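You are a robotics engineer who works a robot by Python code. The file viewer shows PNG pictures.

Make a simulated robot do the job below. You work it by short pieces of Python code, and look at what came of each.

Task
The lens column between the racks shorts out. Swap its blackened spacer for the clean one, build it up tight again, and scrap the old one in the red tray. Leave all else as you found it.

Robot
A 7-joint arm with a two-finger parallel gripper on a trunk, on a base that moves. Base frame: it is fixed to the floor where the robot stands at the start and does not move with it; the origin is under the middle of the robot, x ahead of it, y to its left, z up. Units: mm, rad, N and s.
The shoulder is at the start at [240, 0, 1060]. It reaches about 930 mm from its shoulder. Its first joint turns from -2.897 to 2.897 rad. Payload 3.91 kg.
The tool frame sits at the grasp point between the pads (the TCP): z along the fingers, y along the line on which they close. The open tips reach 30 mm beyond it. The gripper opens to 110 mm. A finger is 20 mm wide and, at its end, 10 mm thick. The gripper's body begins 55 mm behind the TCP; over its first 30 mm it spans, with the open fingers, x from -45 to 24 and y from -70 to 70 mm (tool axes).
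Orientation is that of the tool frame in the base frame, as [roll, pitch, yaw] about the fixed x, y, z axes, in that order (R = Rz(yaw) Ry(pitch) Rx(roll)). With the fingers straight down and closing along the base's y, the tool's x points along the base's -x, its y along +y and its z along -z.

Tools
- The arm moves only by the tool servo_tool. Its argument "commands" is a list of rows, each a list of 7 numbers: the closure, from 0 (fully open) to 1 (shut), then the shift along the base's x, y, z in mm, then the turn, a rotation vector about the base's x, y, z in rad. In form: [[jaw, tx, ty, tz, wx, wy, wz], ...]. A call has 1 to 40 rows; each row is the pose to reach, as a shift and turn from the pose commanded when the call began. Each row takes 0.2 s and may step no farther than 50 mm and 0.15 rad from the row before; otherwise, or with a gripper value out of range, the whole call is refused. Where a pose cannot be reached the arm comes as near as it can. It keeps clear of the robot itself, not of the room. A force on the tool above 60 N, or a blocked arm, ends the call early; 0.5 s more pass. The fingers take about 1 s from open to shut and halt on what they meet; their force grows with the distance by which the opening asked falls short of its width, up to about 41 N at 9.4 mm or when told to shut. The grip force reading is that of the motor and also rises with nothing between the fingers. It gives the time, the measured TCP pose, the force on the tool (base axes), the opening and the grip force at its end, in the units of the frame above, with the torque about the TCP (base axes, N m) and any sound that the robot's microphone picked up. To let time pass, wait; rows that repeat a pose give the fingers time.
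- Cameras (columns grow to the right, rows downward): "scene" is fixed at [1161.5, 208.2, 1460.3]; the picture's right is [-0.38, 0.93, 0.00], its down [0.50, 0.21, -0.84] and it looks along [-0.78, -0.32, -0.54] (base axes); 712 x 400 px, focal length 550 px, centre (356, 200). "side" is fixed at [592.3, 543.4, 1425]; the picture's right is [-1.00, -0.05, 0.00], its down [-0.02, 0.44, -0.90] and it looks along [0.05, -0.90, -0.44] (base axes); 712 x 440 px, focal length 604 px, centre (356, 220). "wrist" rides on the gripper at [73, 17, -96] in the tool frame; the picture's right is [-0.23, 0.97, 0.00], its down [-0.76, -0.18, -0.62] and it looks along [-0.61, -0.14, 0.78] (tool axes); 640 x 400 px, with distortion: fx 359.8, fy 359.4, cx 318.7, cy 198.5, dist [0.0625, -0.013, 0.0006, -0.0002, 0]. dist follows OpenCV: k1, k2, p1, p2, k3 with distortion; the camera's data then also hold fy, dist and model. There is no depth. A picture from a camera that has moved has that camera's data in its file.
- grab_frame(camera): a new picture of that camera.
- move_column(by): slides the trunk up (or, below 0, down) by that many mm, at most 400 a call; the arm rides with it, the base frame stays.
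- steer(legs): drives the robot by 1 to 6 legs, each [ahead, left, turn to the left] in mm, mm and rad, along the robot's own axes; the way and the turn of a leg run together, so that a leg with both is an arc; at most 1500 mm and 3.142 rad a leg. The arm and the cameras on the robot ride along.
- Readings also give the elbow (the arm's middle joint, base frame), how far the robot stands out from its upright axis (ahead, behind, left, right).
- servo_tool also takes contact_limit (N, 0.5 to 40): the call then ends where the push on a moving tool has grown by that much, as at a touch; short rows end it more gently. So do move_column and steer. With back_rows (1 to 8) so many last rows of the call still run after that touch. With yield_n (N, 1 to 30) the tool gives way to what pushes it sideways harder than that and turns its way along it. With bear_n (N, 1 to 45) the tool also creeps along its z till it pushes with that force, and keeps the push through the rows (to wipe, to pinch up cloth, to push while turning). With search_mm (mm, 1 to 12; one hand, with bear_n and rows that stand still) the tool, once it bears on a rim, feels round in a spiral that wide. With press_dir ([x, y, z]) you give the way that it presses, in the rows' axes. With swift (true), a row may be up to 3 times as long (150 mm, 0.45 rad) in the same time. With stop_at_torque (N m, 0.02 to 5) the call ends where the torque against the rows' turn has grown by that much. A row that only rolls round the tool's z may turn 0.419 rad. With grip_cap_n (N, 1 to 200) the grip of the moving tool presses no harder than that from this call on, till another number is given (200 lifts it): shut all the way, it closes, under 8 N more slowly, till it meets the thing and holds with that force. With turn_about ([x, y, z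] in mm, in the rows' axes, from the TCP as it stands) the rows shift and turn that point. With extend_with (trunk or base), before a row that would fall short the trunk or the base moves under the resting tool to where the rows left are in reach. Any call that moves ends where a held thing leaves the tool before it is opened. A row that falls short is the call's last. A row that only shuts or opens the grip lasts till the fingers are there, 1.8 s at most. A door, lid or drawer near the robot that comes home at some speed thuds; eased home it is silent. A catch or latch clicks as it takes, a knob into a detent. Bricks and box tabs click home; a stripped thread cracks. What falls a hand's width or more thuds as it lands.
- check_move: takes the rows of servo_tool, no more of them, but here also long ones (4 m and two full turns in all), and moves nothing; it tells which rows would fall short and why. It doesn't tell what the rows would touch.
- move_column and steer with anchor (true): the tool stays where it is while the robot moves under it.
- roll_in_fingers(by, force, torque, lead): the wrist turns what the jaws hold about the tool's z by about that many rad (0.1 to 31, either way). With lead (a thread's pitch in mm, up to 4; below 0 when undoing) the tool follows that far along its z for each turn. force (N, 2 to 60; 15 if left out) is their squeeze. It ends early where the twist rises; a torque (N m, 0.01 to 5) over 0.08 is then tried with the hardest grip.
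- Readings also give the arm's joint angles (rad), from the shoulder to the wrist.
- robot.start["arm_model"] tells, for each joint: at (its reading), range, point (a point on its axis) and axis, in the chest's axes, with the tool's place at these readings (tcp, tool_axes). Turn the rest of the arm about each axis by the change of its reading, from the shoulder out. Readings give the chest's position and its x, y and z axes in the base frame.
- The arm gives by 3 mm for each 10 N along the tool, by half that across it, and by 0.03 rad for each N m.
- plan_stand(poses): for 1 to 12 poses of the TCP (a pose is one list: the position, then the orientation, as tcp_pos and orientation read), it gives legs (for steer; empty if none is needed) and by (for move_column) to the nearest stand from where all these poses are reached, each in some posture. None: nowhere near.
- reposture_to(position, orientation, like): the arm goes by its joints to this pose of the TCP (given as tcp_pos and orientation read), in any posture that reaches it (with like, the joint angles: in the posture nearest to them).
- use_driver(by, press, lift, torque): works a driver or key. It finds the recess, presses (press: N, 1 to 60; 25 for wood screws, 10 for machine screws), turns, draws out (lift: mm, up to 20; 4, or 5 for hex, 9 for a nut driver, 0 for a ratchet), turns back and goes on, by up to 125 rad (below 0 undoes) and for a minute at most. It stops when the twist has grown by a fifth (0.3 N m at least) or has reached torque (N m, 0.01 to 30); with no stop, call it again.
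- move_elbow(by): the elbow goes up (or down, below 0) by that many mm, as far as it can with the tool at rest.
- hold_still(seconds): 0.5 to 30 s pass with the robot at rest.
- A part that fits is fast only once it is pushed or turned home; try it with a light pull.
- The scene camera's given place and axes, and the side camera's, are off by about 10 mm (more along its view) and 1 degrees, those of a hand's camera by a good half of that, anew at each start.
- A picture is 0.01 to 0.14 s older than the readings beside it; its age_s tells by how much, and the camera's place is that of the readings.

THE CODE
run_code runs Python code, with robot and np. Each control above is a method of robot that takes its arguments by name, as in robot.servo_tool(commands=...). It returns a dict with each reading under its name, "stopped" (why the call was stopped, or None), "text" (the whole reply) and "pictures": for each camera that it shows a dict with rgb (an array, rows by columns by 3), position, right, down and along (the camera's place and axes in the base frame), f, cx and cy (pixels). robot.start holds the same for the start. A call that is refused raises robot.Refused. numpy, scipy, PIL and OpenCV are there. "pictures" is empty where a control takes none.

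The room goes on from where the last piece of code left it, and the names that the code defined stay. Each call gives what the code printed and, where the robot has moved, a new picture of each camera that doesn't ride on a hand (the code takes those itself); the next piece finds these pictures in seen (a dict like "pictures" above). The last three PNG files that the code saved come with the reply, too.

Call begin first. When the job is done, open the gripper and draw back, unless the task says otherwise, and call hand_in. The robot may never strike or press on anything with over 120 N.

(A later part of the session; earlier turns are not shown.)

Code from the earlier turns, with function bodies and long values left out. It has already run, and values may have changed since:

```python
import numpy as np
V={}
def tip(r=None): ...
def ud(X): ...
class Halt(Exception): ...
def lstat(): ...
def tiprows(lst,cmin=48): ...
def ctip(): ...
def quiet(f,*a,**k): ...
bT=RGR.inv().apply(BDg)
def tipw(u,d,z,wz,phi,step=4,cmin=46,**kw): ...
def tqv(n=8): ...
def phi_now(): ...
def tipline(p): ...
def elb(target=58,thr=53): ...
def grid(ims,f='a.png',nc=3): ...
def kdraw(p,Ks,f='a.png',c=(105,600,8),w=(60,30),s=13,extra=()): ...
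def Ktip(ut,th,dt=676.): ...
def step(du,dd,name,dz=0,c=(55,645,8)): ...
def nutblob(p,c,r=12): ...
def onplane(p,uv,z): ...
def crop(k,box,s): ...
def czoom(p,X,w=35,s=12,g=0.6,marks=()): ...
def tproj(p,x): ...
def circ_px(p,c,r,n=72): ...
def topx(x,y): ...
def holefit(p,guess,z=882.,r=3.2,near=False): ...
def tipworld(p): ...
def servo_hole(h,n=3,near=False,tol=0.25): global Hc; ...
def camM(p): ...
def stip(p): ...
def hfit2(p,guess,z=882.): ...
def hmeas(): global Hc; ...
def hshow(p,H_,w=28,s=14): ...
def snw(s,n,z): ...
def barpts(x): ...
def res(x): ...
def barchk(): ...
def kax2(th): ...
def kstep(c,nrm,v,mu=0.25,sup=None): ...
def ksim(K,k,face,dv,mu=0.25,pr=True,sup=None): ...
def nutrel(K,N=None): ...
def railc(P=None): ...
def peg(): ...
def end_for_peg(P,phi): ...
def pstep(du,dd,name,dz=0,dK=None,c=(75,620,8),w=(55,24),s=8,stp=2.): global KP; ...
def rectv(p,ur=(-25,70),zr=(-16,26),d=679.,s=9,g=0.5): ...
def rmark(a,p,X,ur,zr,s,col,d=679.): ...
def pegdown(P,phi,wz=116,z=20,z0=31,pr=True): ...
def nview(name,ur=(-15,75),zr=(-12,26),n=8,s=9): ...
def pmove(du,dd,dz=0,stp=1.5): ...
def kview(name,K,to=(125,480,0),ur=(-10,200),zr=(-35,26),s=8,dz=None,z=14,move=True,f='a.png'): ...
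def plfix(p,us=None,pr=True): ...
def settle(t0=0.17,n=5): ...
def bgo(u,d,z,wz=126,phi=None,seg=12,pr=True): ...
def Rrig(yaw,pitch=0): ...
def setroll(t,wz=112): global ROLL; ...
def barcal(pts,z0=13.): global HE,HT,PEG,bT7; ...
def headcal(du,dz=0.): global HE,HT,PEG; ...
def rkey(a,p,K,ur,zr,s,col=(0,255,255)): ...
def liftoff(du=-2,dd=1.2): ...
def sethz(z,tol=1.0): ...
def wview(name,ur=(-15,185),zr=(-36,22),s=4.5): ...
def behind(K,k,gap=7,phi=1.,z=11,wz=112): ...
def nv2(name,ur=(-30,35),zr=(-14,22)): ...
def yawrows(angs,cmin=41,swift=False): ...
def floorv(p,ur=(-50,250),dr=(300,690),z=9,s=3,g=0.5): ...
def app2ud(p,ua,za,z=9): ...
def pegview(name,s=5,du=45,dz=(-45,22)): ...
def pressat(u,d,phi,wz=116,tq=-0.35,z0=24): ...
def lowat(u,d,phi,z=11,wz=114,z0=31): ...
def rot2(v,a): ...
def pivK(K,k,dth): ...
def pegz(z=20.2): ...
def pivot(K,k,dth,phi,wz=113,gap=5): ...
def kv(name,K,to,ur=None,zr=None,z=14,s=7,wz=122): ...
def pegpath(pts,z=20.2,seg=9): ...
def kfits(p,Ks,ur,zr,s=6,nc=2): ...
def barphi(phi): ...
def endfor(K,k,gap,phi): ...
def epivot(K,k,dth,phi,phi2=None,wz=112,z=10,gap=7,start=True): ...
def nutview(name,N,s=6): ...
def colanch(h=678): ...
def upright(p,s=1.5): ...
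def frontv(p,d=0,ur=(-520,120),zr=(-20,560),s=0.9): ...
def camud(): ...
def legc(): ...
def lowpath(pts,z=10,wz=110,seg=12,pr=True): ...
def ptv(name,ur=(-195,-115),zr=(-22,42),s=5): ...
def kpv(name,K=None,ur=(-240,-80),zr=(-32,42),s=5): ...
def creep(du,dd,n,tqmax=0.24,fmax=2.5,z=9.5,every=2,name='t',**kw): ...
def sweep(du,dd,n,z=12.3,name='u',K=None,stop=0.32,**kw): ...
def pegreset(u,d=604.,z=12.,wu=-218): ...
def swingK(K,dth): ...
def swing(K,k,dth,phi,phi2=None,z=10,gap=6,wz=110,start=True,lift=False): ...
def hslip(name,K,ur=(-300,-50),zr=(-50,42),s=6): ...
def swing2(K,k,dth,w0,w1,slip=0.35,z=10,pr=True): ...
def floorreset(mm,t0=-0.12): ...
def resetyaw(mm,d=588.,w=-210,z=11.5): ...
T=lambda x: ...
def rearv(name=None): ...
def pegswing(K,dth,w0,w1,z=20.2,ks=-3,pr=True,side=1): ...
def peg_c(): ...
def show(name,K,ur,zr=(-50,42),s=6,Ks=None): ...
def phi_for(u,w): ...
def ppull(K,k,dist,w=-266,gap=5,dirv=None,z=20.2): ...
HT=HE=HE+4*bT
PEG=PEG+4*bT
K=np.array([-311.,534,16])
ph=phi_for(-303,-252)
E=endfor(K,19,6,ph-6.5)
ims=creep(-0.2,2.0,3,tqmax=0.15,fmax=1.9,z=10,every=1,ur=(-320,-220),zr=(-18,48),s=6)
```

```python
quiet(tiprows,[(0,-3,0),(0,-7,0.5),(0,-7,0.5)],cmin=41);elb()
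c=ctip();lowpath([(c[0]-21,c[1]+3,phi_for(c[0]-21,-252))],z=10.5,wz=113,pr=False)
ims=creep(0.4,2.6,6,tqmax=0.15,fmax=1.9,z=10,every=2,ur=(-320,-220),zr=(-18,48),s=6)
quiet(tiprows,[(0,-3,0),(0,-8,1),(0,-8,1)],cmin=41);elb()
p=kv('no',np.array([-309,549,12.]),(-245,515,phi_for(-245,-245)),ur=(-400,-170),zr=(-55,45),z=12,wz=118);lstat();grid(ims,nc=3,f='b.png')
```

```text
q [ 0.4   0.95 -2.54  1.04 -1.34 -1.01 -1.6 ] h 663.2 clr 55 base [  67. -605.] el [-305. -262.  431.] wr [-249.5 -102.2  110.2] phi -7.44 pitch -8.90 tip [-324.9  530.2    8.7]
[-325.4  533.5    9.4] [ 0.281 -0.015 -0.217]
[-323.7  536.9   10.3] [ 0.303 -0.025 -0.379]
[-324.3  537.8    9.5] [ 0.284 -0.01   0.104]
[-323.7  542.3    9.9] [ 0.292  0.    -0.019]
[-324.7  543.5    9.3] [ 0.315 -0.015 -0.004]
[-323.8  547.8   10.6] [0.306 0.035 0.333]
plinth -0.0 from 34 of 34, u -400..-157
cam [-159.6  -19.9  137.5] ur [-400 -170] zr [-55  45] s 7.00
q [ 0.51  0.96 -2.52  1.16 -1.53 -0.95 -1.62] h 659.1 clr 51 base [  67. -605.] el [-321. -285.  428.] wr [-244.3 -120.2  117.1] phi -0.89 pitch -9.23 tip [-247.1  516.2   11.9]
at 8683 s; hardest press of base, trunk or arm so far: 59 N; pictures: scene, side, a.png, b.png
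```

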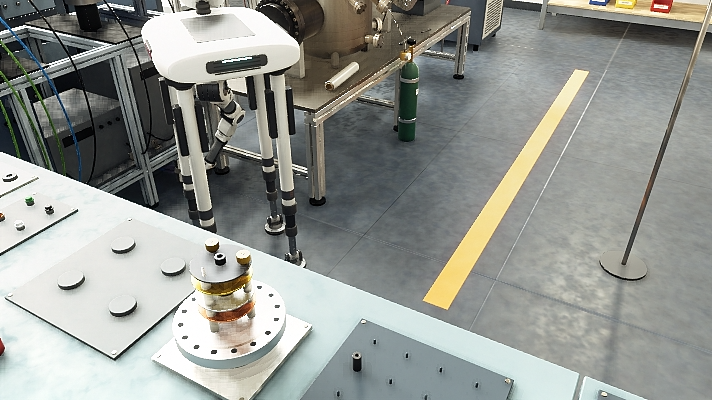

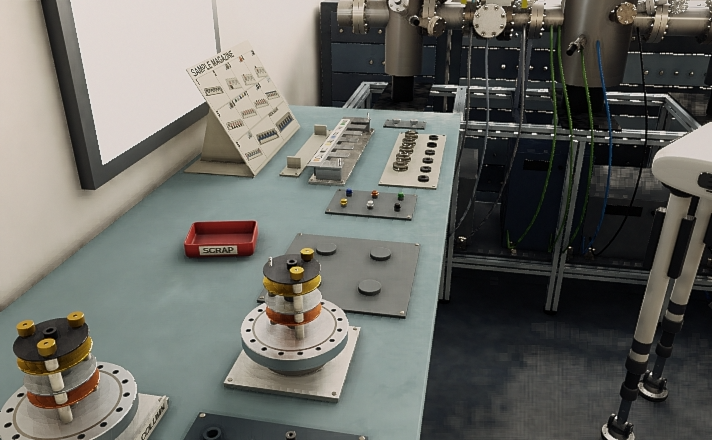

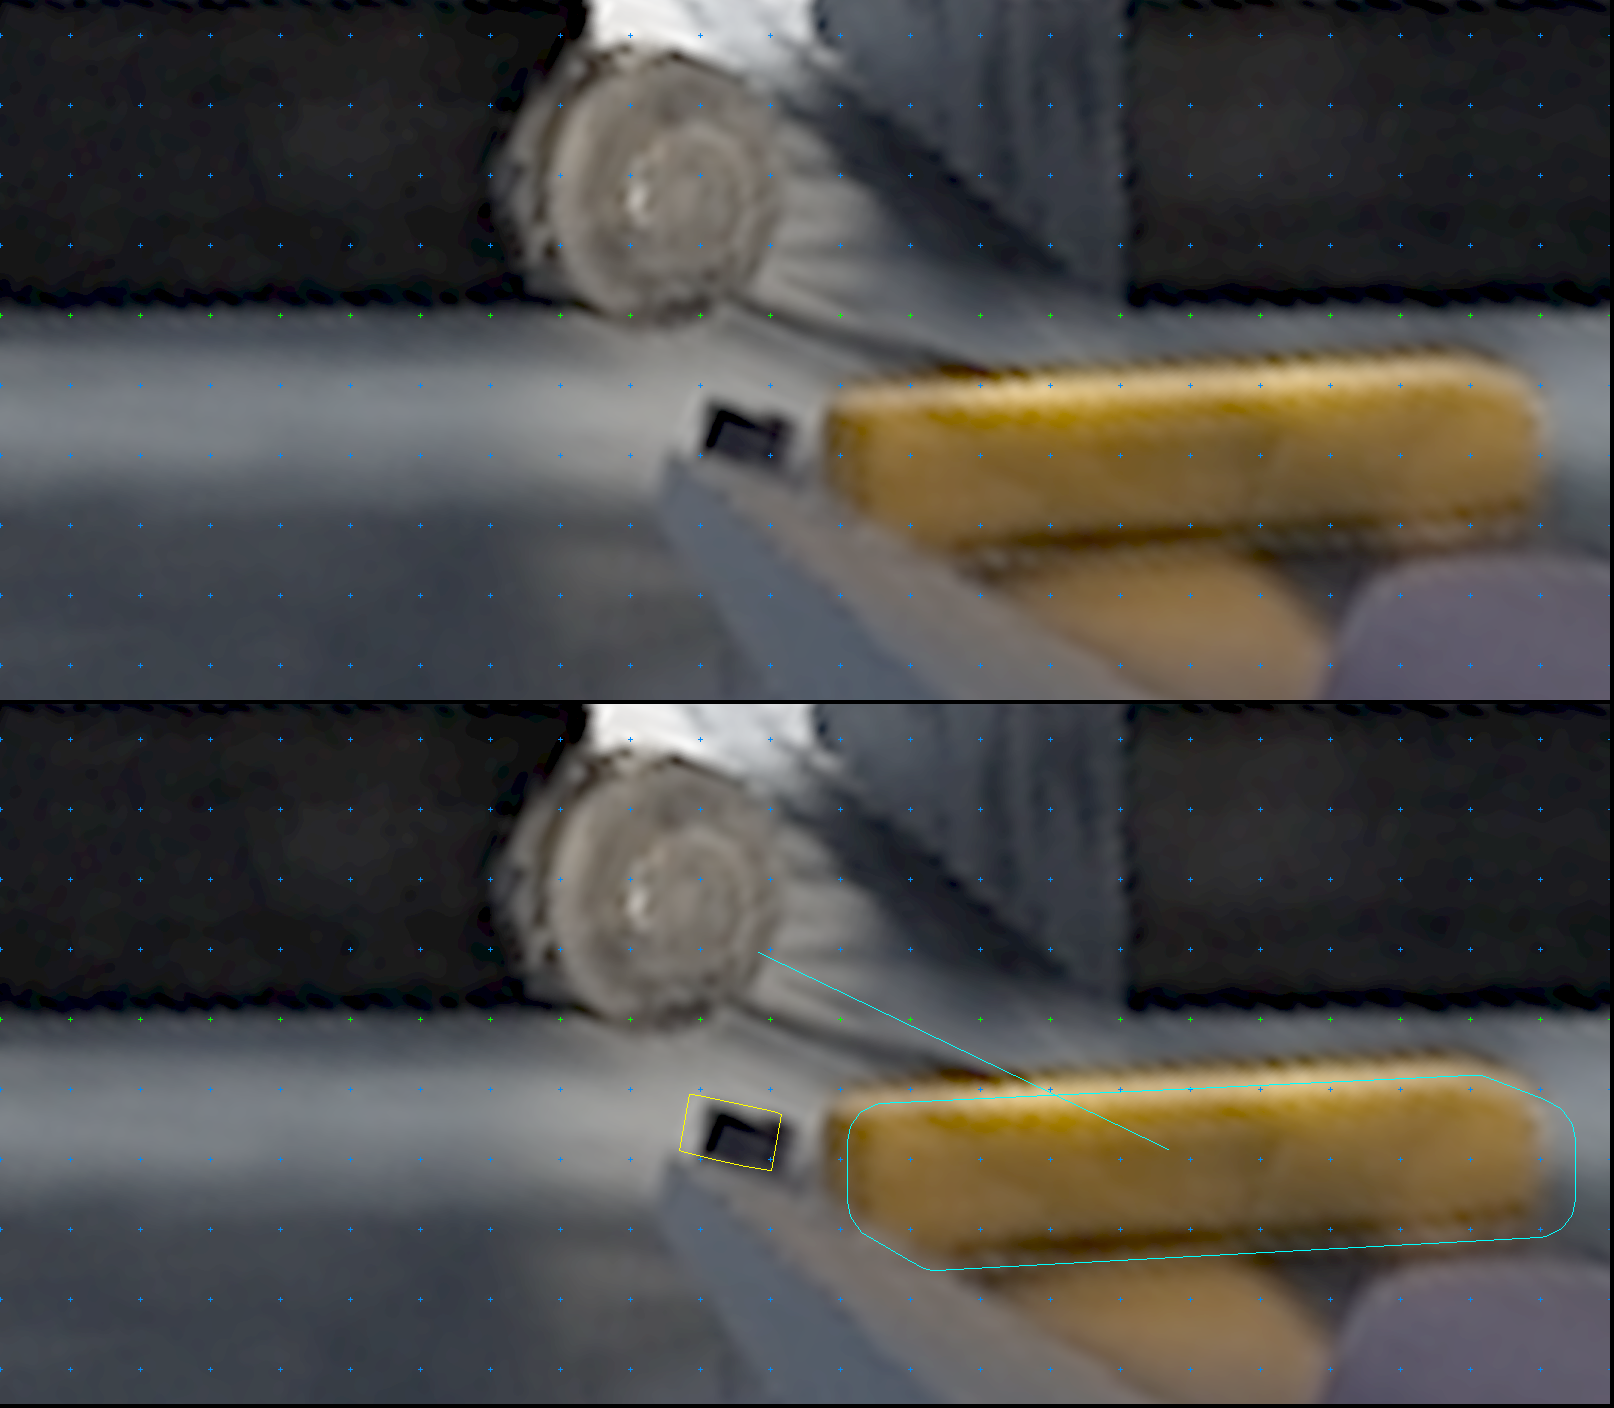

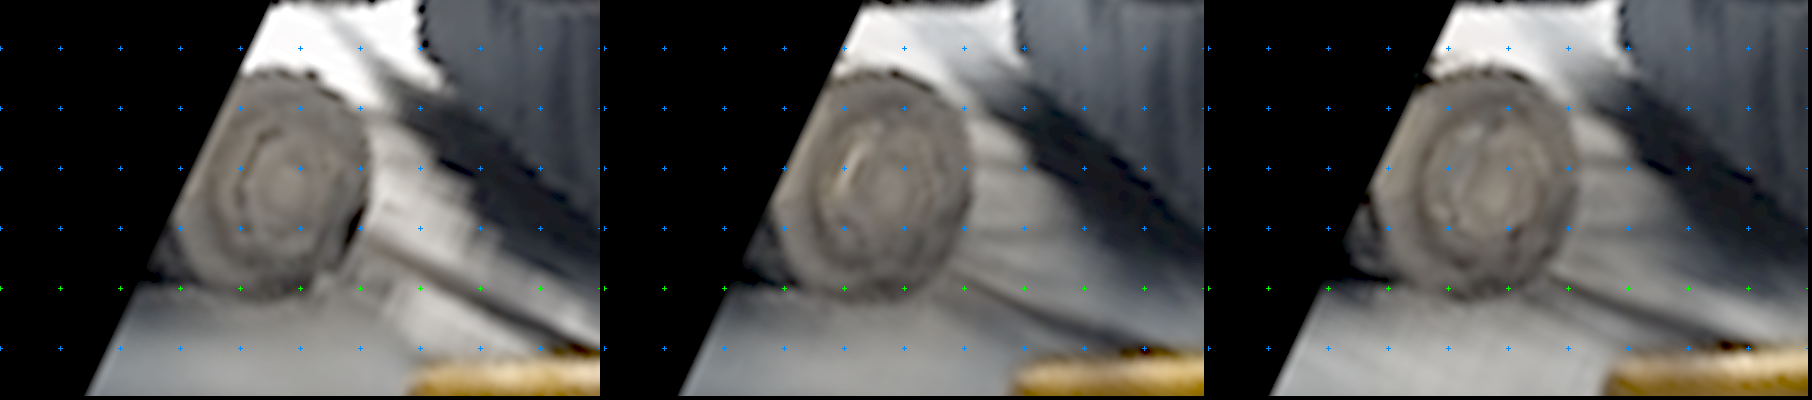

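```python
colanch(676);headcal(-1.5,0.3)
def pegat(P,w=-246,z=13.,wz=111):
    ph=phi_for(P[0],w);pegdown(np.array(P,float),ph,wz=wz,z=19,pr=True);dz=z+1-ud(tip())[2];quiet(tiprows,[(0,0,dz*(i+1)/4) for i in range(4)]+[(0,0,dz)]*2,cmin=41);elb();sethz(z,0.9);elb();print('rail %.0f'%railc())
def sweep2(du,dd,n,z=13.,stop=0.2,wz=111,ur=(-320,-200),every=2):
    ims=[]
    for i in range(n):
        c=ctip();e=z-ud(tip())[2];zc=np.clip(c[2]+0.5*e*(abs(e)>0.8),z-3,z+2.5);ph=phi_now()+np.degrees(du/630)*0.9
        quiet(tipw,c[0]+du,c[1]+dd,zc,wz,ph,step=1.5,cmin=42);t=tqv(2);print('%.0f z%.1f %.2f/%.2f |'%(*ud(tip())[[0,2]],t[0],t[1]),end=' ');elb()
        if railc()<42 or legc()<42: raise Halt('frame')
        if t[0]<0.12: z+=0.5
        if i%every==every-1: ims.append(ptv('s%d'%i,ur=ur,zr=(-25,48),s=5))
        if abs(t[1])>stop: break
    print();return ims
pegat((-308,603))
ims=sweep2(3,-0.3,8);grid(ims,nc=2);lstat()
```

```text
q [ 0.47  0.92 -2.53  1.07 -1.53 -0.97 -1.57] h 675.1 clr 58 base [  67. -605.] el [-309. -279.  434.] wr [-245.1 -119.7  115.7] phi -0.79 pitch -9.21 tip [-246.9  516.6   10.7]
peg [-308.   608.3   22.7] wanted [-308.  603.] end z 20.9 [ 0.316 -0.025  0.149] clr 41 rail 52
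end z 14.4 [ 0.303  0.02  -0.297] peg [-307.   606.9   16.5]
rail 52
-309 z13.8 0.30/0.00 | -304 z13.9 0.27/-0.01 | -304 z13.6 0.27/0.00 | -297 z12.2 0.32/0.02 | -297 z12.7 0.29/0.01 | -292 z13.1 0.31/0.03 | -291 z13.0 0.30/-0.01 | -283 z12.1 0.16/-0.01 | 
q [ 0.1   0.84 -2.36  0.59 -1.47 -0.91 -1.32] h 671.7 clr 45 base [  67. -605.] el [-228. -217.  412.] wr [-243.6  -20.1  109.2] phi -4.05 pitch -8.53 tip [-283.2  616.3   11.7]
at 8734 s; hardest press of base, trunk or arm so far: 59 N; pictures: scene, side, a.png
```

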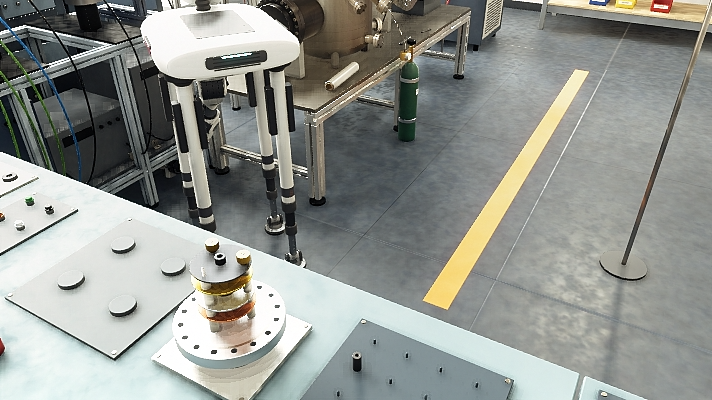

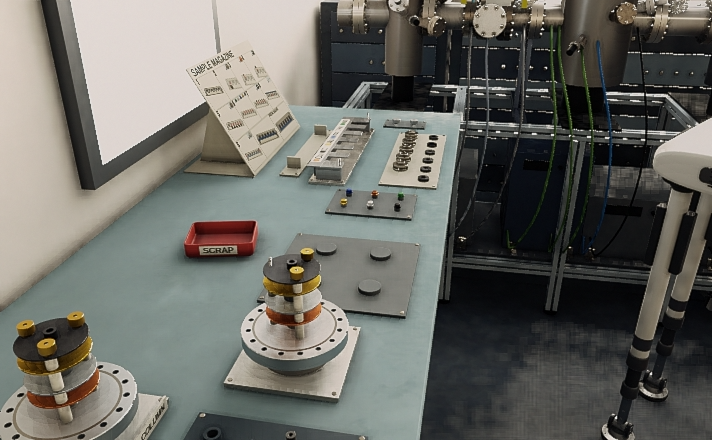

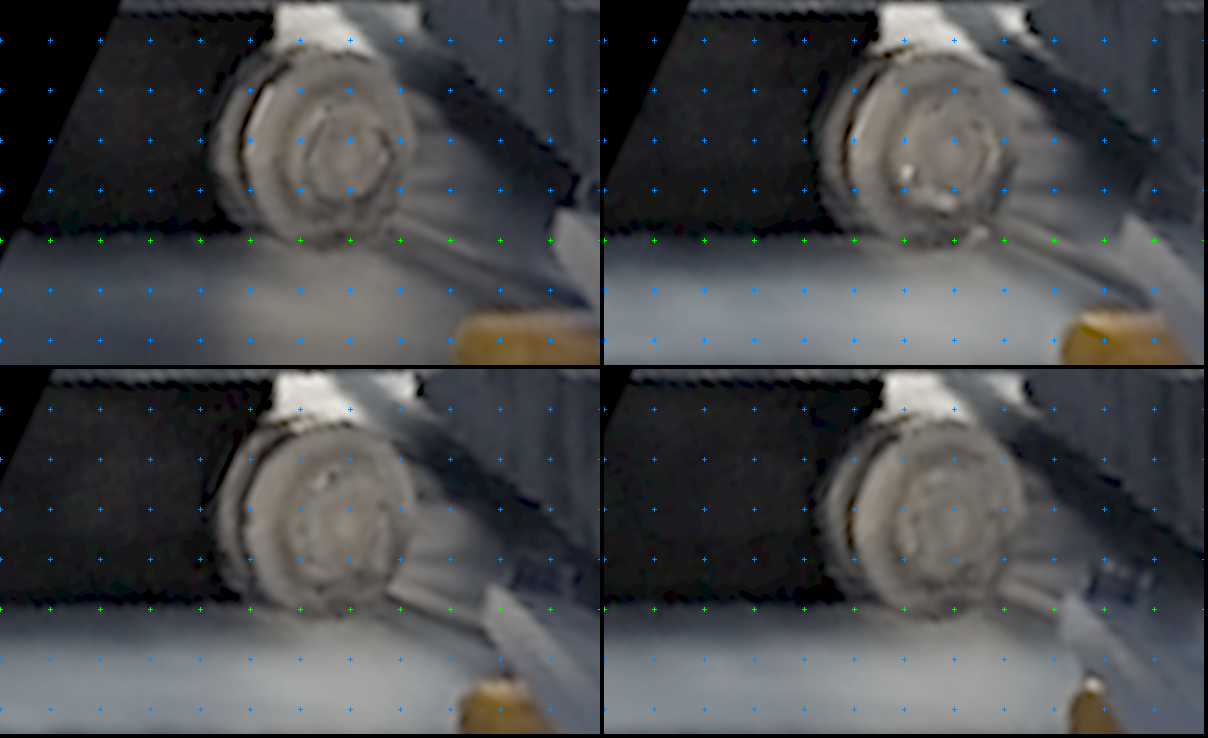

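```python
liftoff(0,-1);elb()
K=np.array([-308,556,13.5])
ppull(K,-1,8,w=-245,gap=4,z=20.8)
p=kv('np',np.array([-309.5,549,13.]),(-245,515,phi_for(-245,-245)),ur=(-400,-170),zr=(-55,45),z=12,wz=118); lstat()
```

```text
peg [-302.6  577.4   22.7] wanted [-304.8  573.7] end z 20.8 [ 0.323 -0.005  0.192] clr 44 rail 77
end z 21.0 [ 0.312 -0.02  -0.145] peg [-302.7  577.4   22.8]
0.26/0.03/21.4 0.31/0.01/22.5 
peg [-305.5  567.    23.9]
q [ 0.26  0.89 -2.44  0.82 -1.41 -0.99 -1.48] h 669.9 clr 52 base [  67. -605.] el [-269. -237.  422.] wr [-247.2  -58.5  109. ] phi -5.95 pitch -6.46 tip [-308.2  579.2   34.6]
plinth 0.7 from 33 of 33, u -400..-154
cam [-160.8  -20.   136.8] ur [-400 -170] zr [-55  45] s 7.00
q [ 0.48  0.94 -2.53  1.1  -1.54 -0.96 -1.58] h 669.9 clr 56 base [  67. -605.] el [-313. -281.  433.] wr [-246.7 -119.6  116.4] phi -0.35 pitch -9.16 tip [-245.1  516.9   12. ]
at 8765 s; hardest press of base, trunk or arm so far: 59 N; pictures: scene, side, a.png
```

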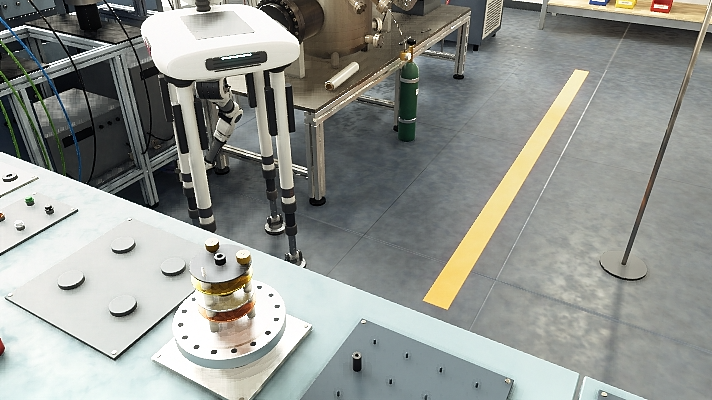

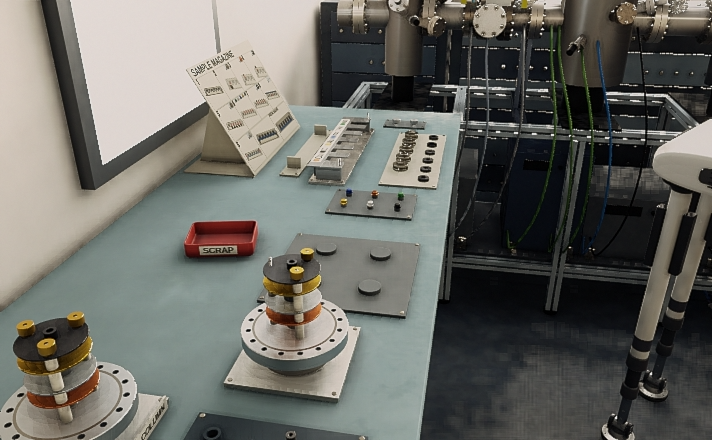

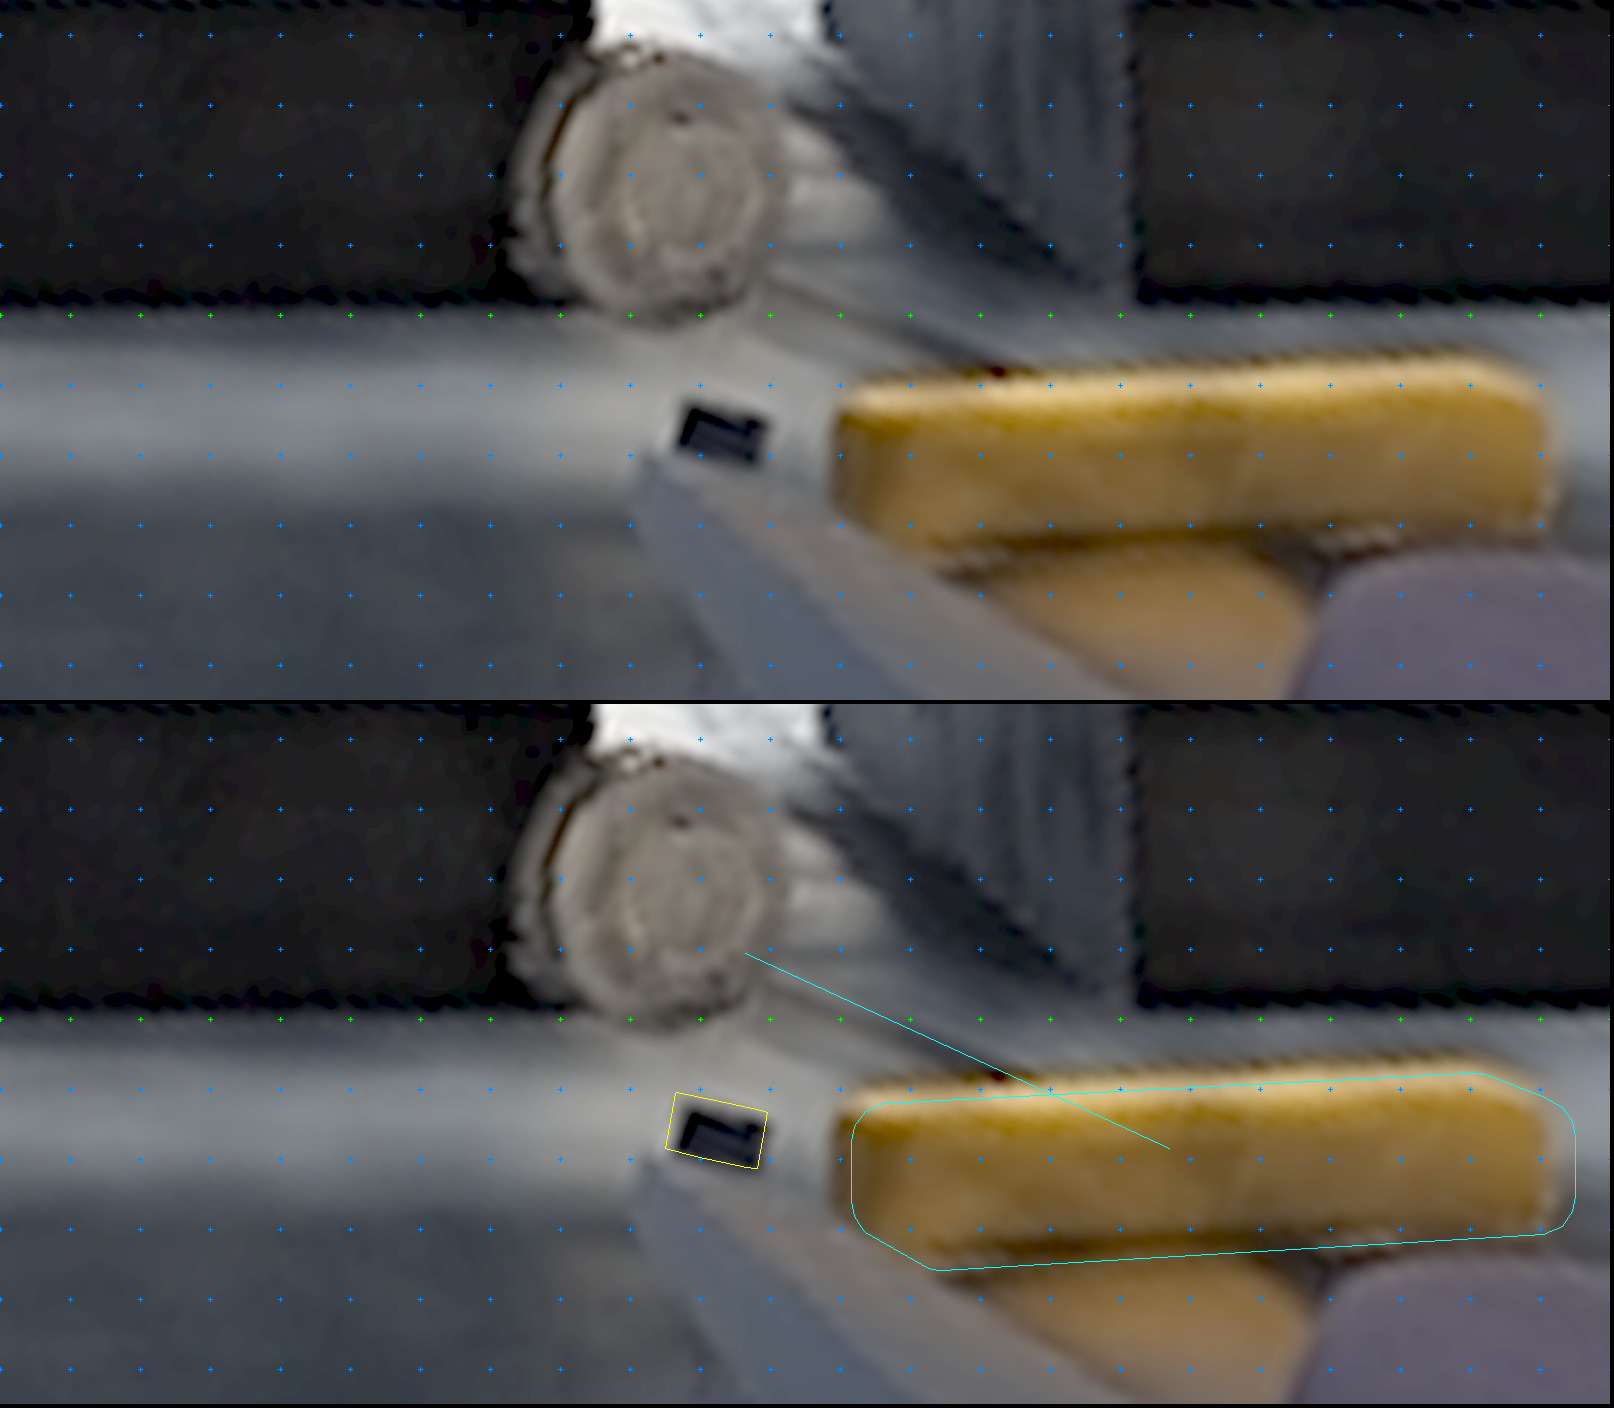

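```python
K=np.array([-308,556,13.2])
ppull(K,-1,10,w=-245,gap=4,z=19.3)
colanch(676)
pegat((-306,611),z=10.3,wz=110)
ims=[ptv('s',ur=(-330,-210),zr=(-25,48),s=5)]+sweep2(2.6,-0.3,9,z=10.3,wz=110,ur=(-330,-210),every=3);grid(ims,nc=2);lstat()
```

```text
peg [-302.6  579.1   26.4] wanted [-304.9  573.8] end z 24.5 [0.291 0.    0.036] clr 44 rail 76
end z 19.2 [0.305 0.01  0.177] peg [-304.3  577.6   21. ]
0.31/0.01/16.7 0.31/-0.02/19.4 0.28/-0.02/20.4 
peg [-307.6  564.6   22.4]
q [ 0.27  0.89 -2.45  0.83 -1.4  -0.99 -1.48] h 670.1 clr 53 base [  67. -605.] el [-269. -237.  423.] wr [-248.8  -59.5  109.4] phi -5.96 pitch -6.41 tip [-309.9  578.4   35.6]
peg [-304.3  613.8   21.5] wanted [-306.  611.] end z 19.6 [ 0.294 -0.005  0.577] clr 42 rail 48
end z 10.6 [0.18 0.02 0.69] peg [-305.3  613.9   12.7]
rail 45
-306 z8.2 0.04/0.04 | -305 z7.5 0.01/-0.19 | -299 z9.1 0.20/-0.21 | 
q [ 0.1   0.87 -2.37  0.61 -1.42 -0.89 -1.34] h 661.9 clr 44 base [  67. -605.] el [-234. -211.  410.] wr [-246.2   -9.8  108.1] phi -5.19 pitch -8.73 tip [-298.4  625.3    8.5]
at 8822 s; hardest press of base, trunk or arm so far: 59 N; pictures: scene, side, a.png
```

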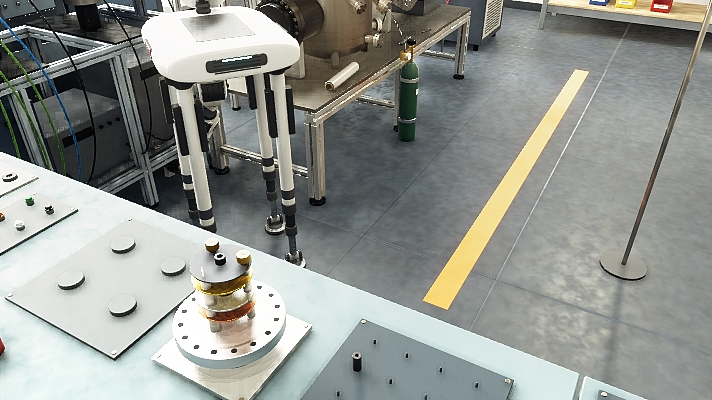

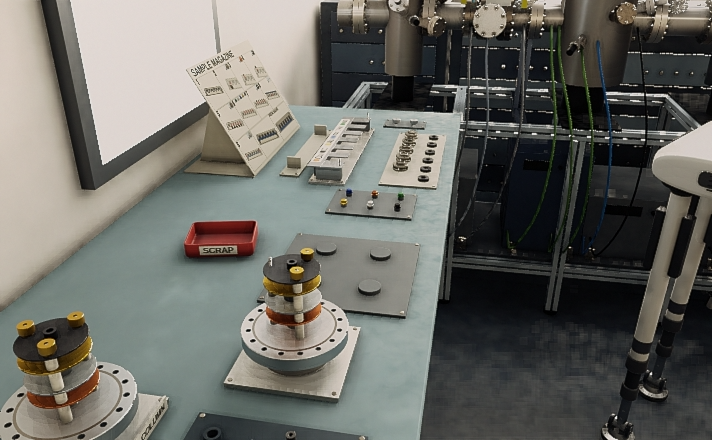

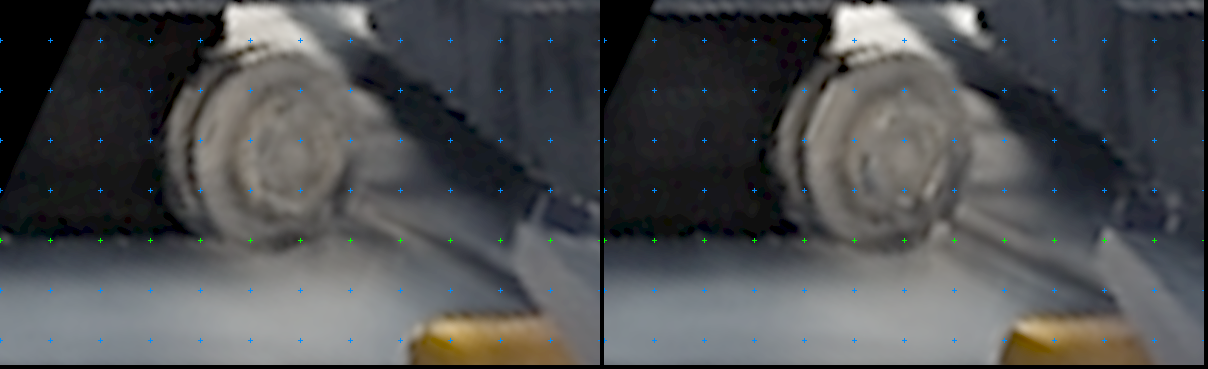

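```python
def sweep3(du,dd,n,t0=0.24,stop=0.26,ur=(-330,-210),every=3,zmax=12.5):
    ims=[];t=tqv(2)
    for i in range(n):
        for j in range(3):
            z=ud(tip())[2];dz=(t0-t[0])*9 if t[0]<t0-0.06 else (-0.9 if (t[0]>0.275 and z>9.) else 0)
            if dz==0: break
            quiet(tiprows,[(0,0,dz/2),(0,0,dz),(0,0,dz)],cmin=40);t=tqv(2)
        quiet(tiprows,[(du/2,dd/2,0),(du,dd,0),(du,dd,0)],cmin=40);t=tqv(2);print('%.0f z%.1f %.2f/%.2f |'%(*ud(tip())[[0,2]],t[0],t[1]),end=' ');elb()
        if railc()<42 or legc()<42: raise Halt('frame')
        if i%every==every-1 or abs(t[1])>stop: ims.append(ptv('s%d'%i,ur=ur,zr=(-25,48),s=5))
        if abs(t[1])>stop: break
    print();return ims
quiet(tiprows,[(-1,0,0.5),(-2,0,1),(-2,0,1)],cmin=40);elb()
ims=sweep3(2.5,-0.3,9,every=2);grid(ims,nc=2);lstat()
```

```text
-299 z9.2 0.22/-0.13 | -297 z9.9 0.12/-0.12 | -296 z9.5 0.27/-0.18 | -291 z11.1 0.26/-0.14 | -288 z11.5 0.25/-0.04 | -287 z12.7 0.31/-0.05 | -287 z10.1 0.01/-0.15 | -282 z10.5 0.21/-0.12 | -278 z11.1 0.15/-0.13 | 
q [ 0.04  0.92 -2.52  0.7  -1.19 -0.97 -1.4 ] h 661.1 clr 53 base [  67. -605.] el [-231. -193.  421.] wr [-225.7  -13.8  109. ] phi -5.20 pitch -8.63 tip [-278.1  621.4   10.5]
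at 8867 s; hardest press of base, trunk or arm so far: 59 N; pictures: scene, side, a.png
```

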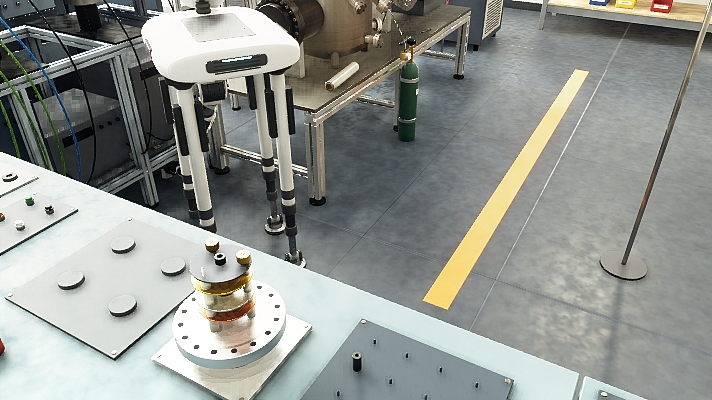

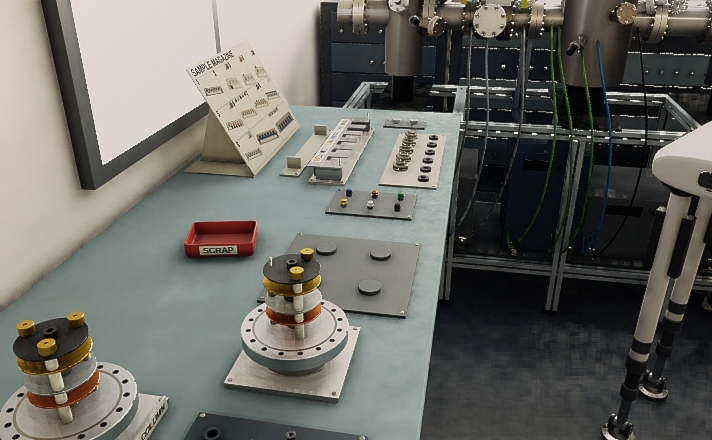

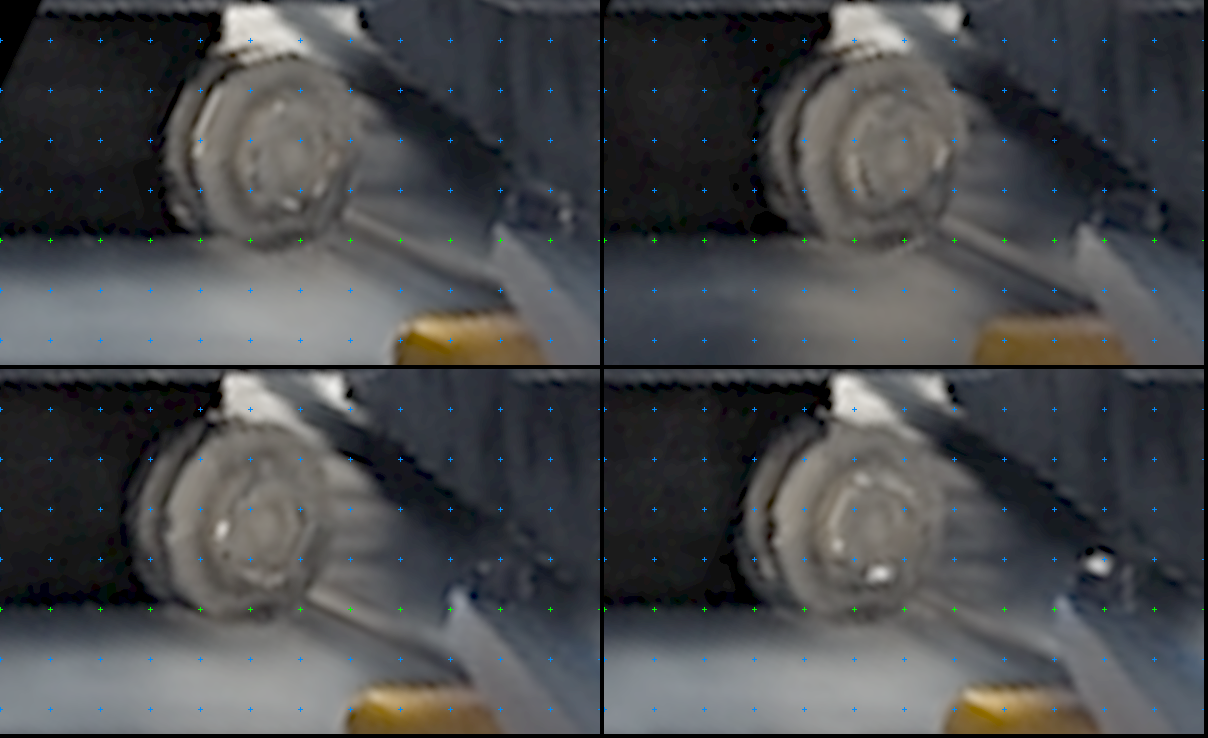

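```python
colanch(672) if False else None
ims=sweep3(2.8,-0.5,6,t0=0.22,every=6)
a=show('nq',np.array([-285,548,13.]),(-360,-150),zr=(-50,48),s=7);grid([a],nc=1);lstat();print(ud(V['nq']['position']),legc())
```

```text
-277 z11.5 0.28/-0.14 | -275 z11.2 0.10/-0.14 | -271 z12.2 0.31/-0.17 | -268 z12.2 0.22/-0.12 | -267 z11.9 0.13/-0.21 | -262 z12.7 0.28/-0.15 | 
q [ 0.08  0.91 -2.44  0.76 -1.24 -0.95 -1.49] h 660.8 clr 50 base [  67. -605.] el [-236. -202.  418.] wr [-207.8  -16.1  109.1] phi -5.36 pitch -8.39 tip [-262.   619.4   13.2]
[-133.5124752   90.243609   131.2      ] 91.72041660721271
at 8902 s; hardest press of base, trunk or arm so far: 59 N; pictures: scene, side, a.png
```

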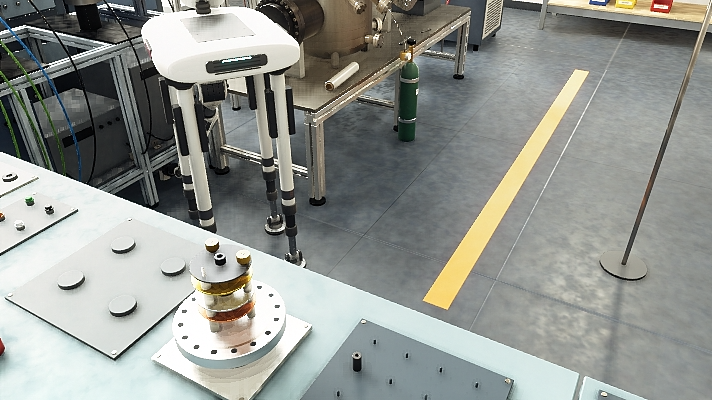

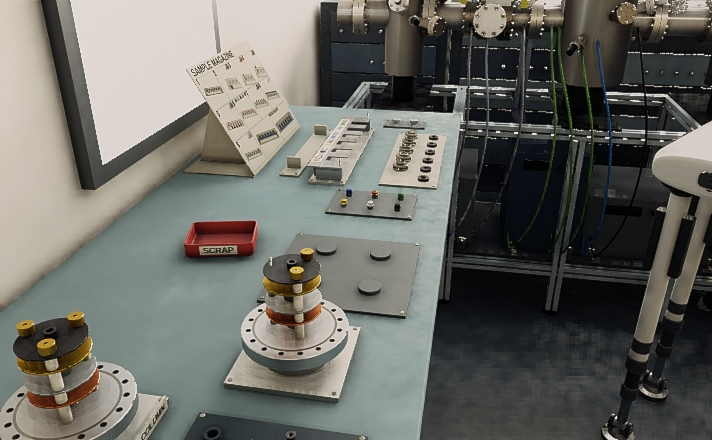

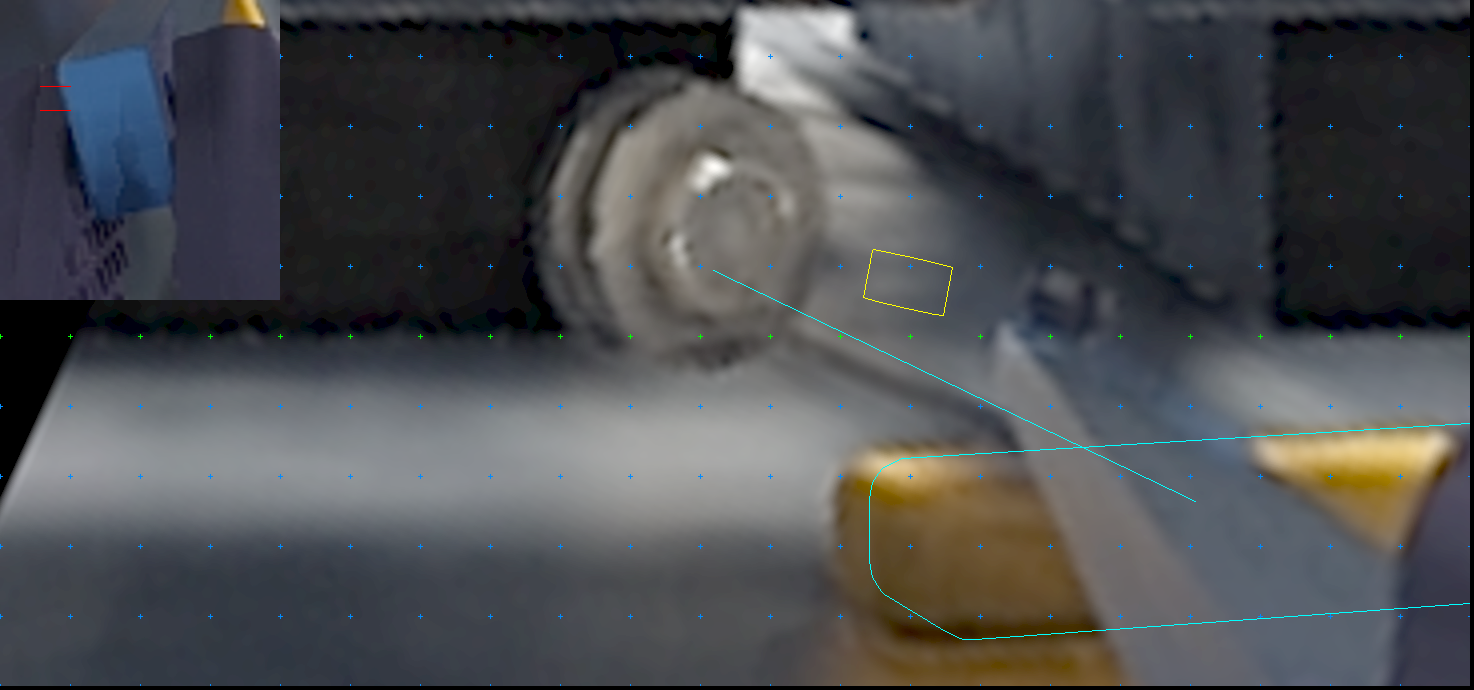

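```python
headcal(-20,0.5)
quiet(tiprows,[(-1.5,0,1),(-3,0,4),(-3,0,9),(-3,0,15),(-3,-2,20),(-3,-2,20)],cmin=40);elb();colanch(676)
quiet(bgo,-240,560,33,113,phi_for(-240,-235),seg=20,pr=False);elb();lstat()
for u in (-150,-70,14):
    quiet(bgo,u,528,30,116,phi_for(u,-243),seg=22,pr=False);elb();lstat();print(legc(),railc())
    if legc()<48: raise Halt('leg')
quiet(bgo,12,535,13,112,phi_for(12,-243),seg=22,pr=False);elb();lstat()
a=show('nr',None,(-60,160),zr=(-60,48),s=6);grid([a],nc=1);print(ud(V['nr']['position']),legc(),tqv(2))
grid([rkey(a,V['nr'],np.array([-285,548,13.]),(-60,160),(-60,48),6)],nc=1)
```

```text
q [ 0.02  0.86 -2.47  0.63 -1.24 -1.   -1.41] h 677.6 clr 51 base [  67. -605.] el [-215. -204.  421.] wr [-211.   -20.5  108.2] phi -5.27 pitch -6.72 tip [-284.5  615.3   27.2]
q [ 0.35  0.87 -2.42  0.92 -1.6  -0.96 -1.5 ] h 674.7 clr 51 base [  67. -605.] el [-279. -257.  422.] wr [-235.   -77.6  110.9] phi 0.66 pitch -6.32 tip [-242.5  562.9   34.3]
q [ 0.43  0.92 -2.5   1.03 -1.75 -0.96 -1.45] h 669.7 clr 55 base [  67. -605.] el [-303. -270.  430.] wr [-244.4 -102.1  113.5] phi 9.64 pitch -6.97 tip [-151.9  530.8   29.6]
95.14347097050853 120.45886176144546
q [ 0.4   0.9  -2.44  0.98 -1.96 -0.92 -1.32] h 671.0 clr 52 base [  67. -605.] el [-293. -264.  426.] wr [-243.7  -85.5  114.4] phi 17.14 pitch -7.19 tip [-69.4 529.6  28. ]
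84.308710080584 105.84976019071658
q [ 0.29  0.9  -2.42  0.88 -2.07 -0.95 -1.18] h 670.6 clr 54 base [  67. -605.] el [-276. -242.  425.] wr [-237.9  -58.3  115.3] phi 24.51 pitch -7.28 tip [ 13.7 529.3  27.9]
69.12198868860877 82.14046625931088
q [ 0.21  0.9  -2.46  0.79 -2.   -0.98 -1.15] h 670.8 clr 55 base [  67. -605.] el [-260. -226.  425.] wr [-241.5  -45.7  110.6] phi 24.82 pitch -8.30 tip [ 12.7 539.1  12. ]
[-125.52620455    7.87984585  132.6       ] 71.85104513565751 [0.291 0.01  0.453]
at 8953 s; hardest press of base, trunk or arm so far: 59 N; pictures: scene, side, a.png
```

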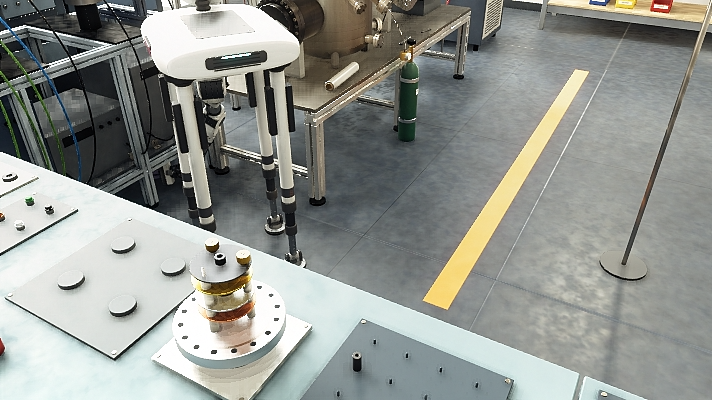

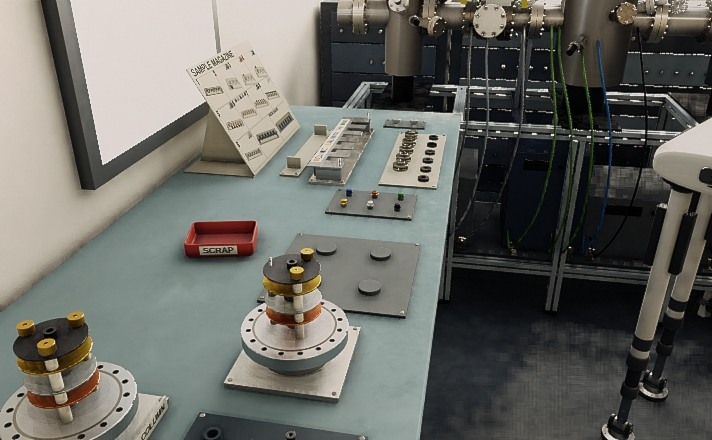

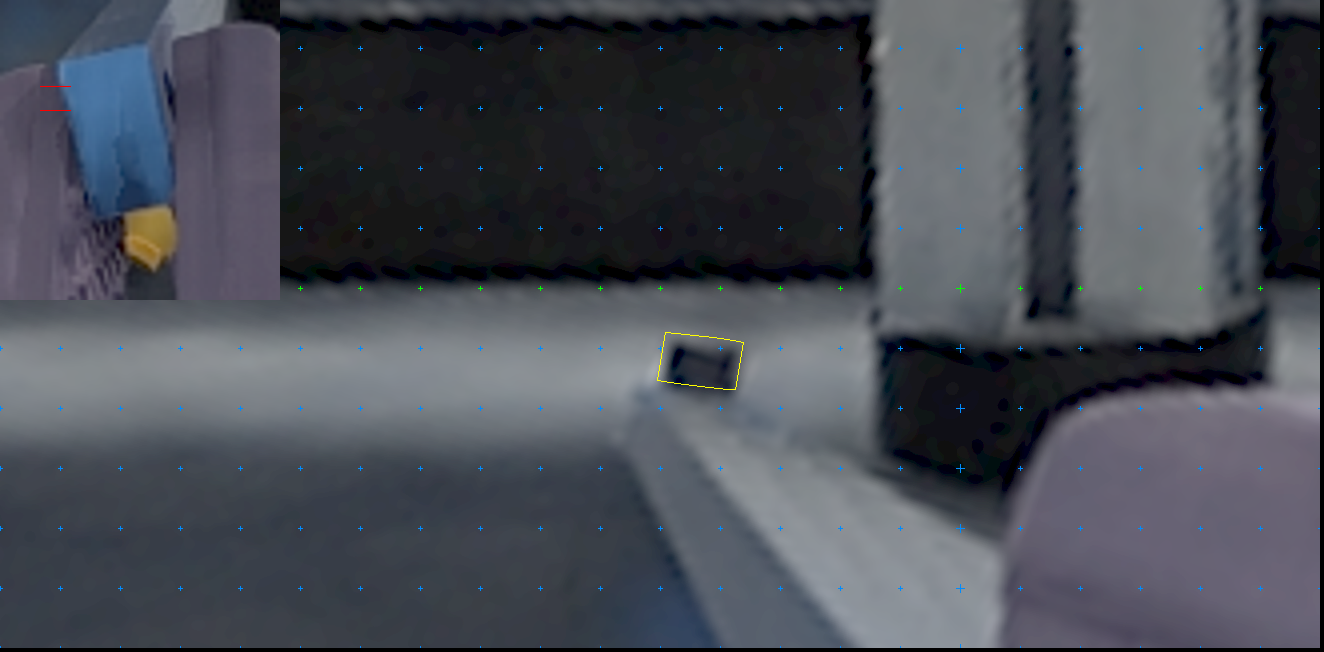

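```python
quiet(bgo,14,545,28,112,phi_for(14,-243),seg=22,pr=False);elb()
quiet(bgo,14,571,28,111,phi_now()-0.6,seg=13,pr=False);elb();lstat();print(railc(),legc(),tqv(2))
def resetleft(mm,d=571.,z=28.):
    tot=0;n=0
    while tot<mm and n<40:
        c=ctip();e=z-ud(tip())[2];zc=np.clip(c[2]+0.5*e*(abs(e)>1),z-4,z+4);quiet(tipw,c[0]-5,d,zc,111,phi_now()-5/11.,step=2.5,cmin=42);t=tqv(1);elb();n+=1
        print('%.0f:%.2f/%.2f'%(ud(tip())[0],t[0],t[1]),end=' ')
        if ctip()[0]<-5.5: tot+=5;headcal(5,0)
        if legc()<44 or abs(t[1])>0.5 or railc()<42: print('stop',legc(),railc());break
        if n==7 and t[1]<0.06: print('no touch?')
    for i in range(3):
        c=ctip();quiet(tipw,c[0]+5,c[1],c[2],111,phi_now()+5/11.,step=2,cmin=42);print('| %.0f:%.2f'%(ud(tip())[0],tqv(1)[1]),end=' ');elb()
    print();lstat();return tot
print(resetleft(70))
a=show('ns',np.array([-285,548,13.]),(-60,160),zr=(-40,68),s=6); grid([a],nc=1); print(ud(V['ns']['position']), legc(), tqv(2))
```

```text
q [ 0.01  0.9  -2.56  0.61 -1.78 -1.08 -1.07] h 668.9 clr 52 base [  67. -605.] el [-223. -198.  422.] wr [-239.4  -14.2  108.9] phi 24.48 pitch -6.78 tip [ 12.3 574.2  27.2]
47.21710935544622 70.39865852445517 [ 0.294 -0.005 -0.594]
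8:0.29/-0.02 2:0.30/0.03 -1:0.37/0.26 -8:0.33/0.23 -8:0.34/0.37 -9:0.37/0.37 -9:0.35/0.35 -9:0.33/0.32 -8:0.23/0.31 -7:0.31/0.33 -9:0.34/0.26 -9:0.38/0.30 -8:0.35/0.27 -11:0.34/0.26 -10:0.30/0.27 -10:0.34/0.32 -11:0.26/0.24 | -1:0.00 | 7:-0.02 | 10:0.01 
q [ 0.04  0.9  -2.54  0.62 -1.71 -1.02 -1.12] h 668.2 clr 52 base [  67. -605.] el [-227. -201.  421.] wr [-243.3  -17.4  109.3] phi 18.27 pitch -7.99 tip [ 10.1 572.8  28.7]
70
[-130.19007268   48.48499742  132.7       ] 80.47343268632564 [0.313 0.02  0.774]
at 9002 s; hardest press of base, trunk or arm so far: 59 N; pictures: scene, side, a.png
```

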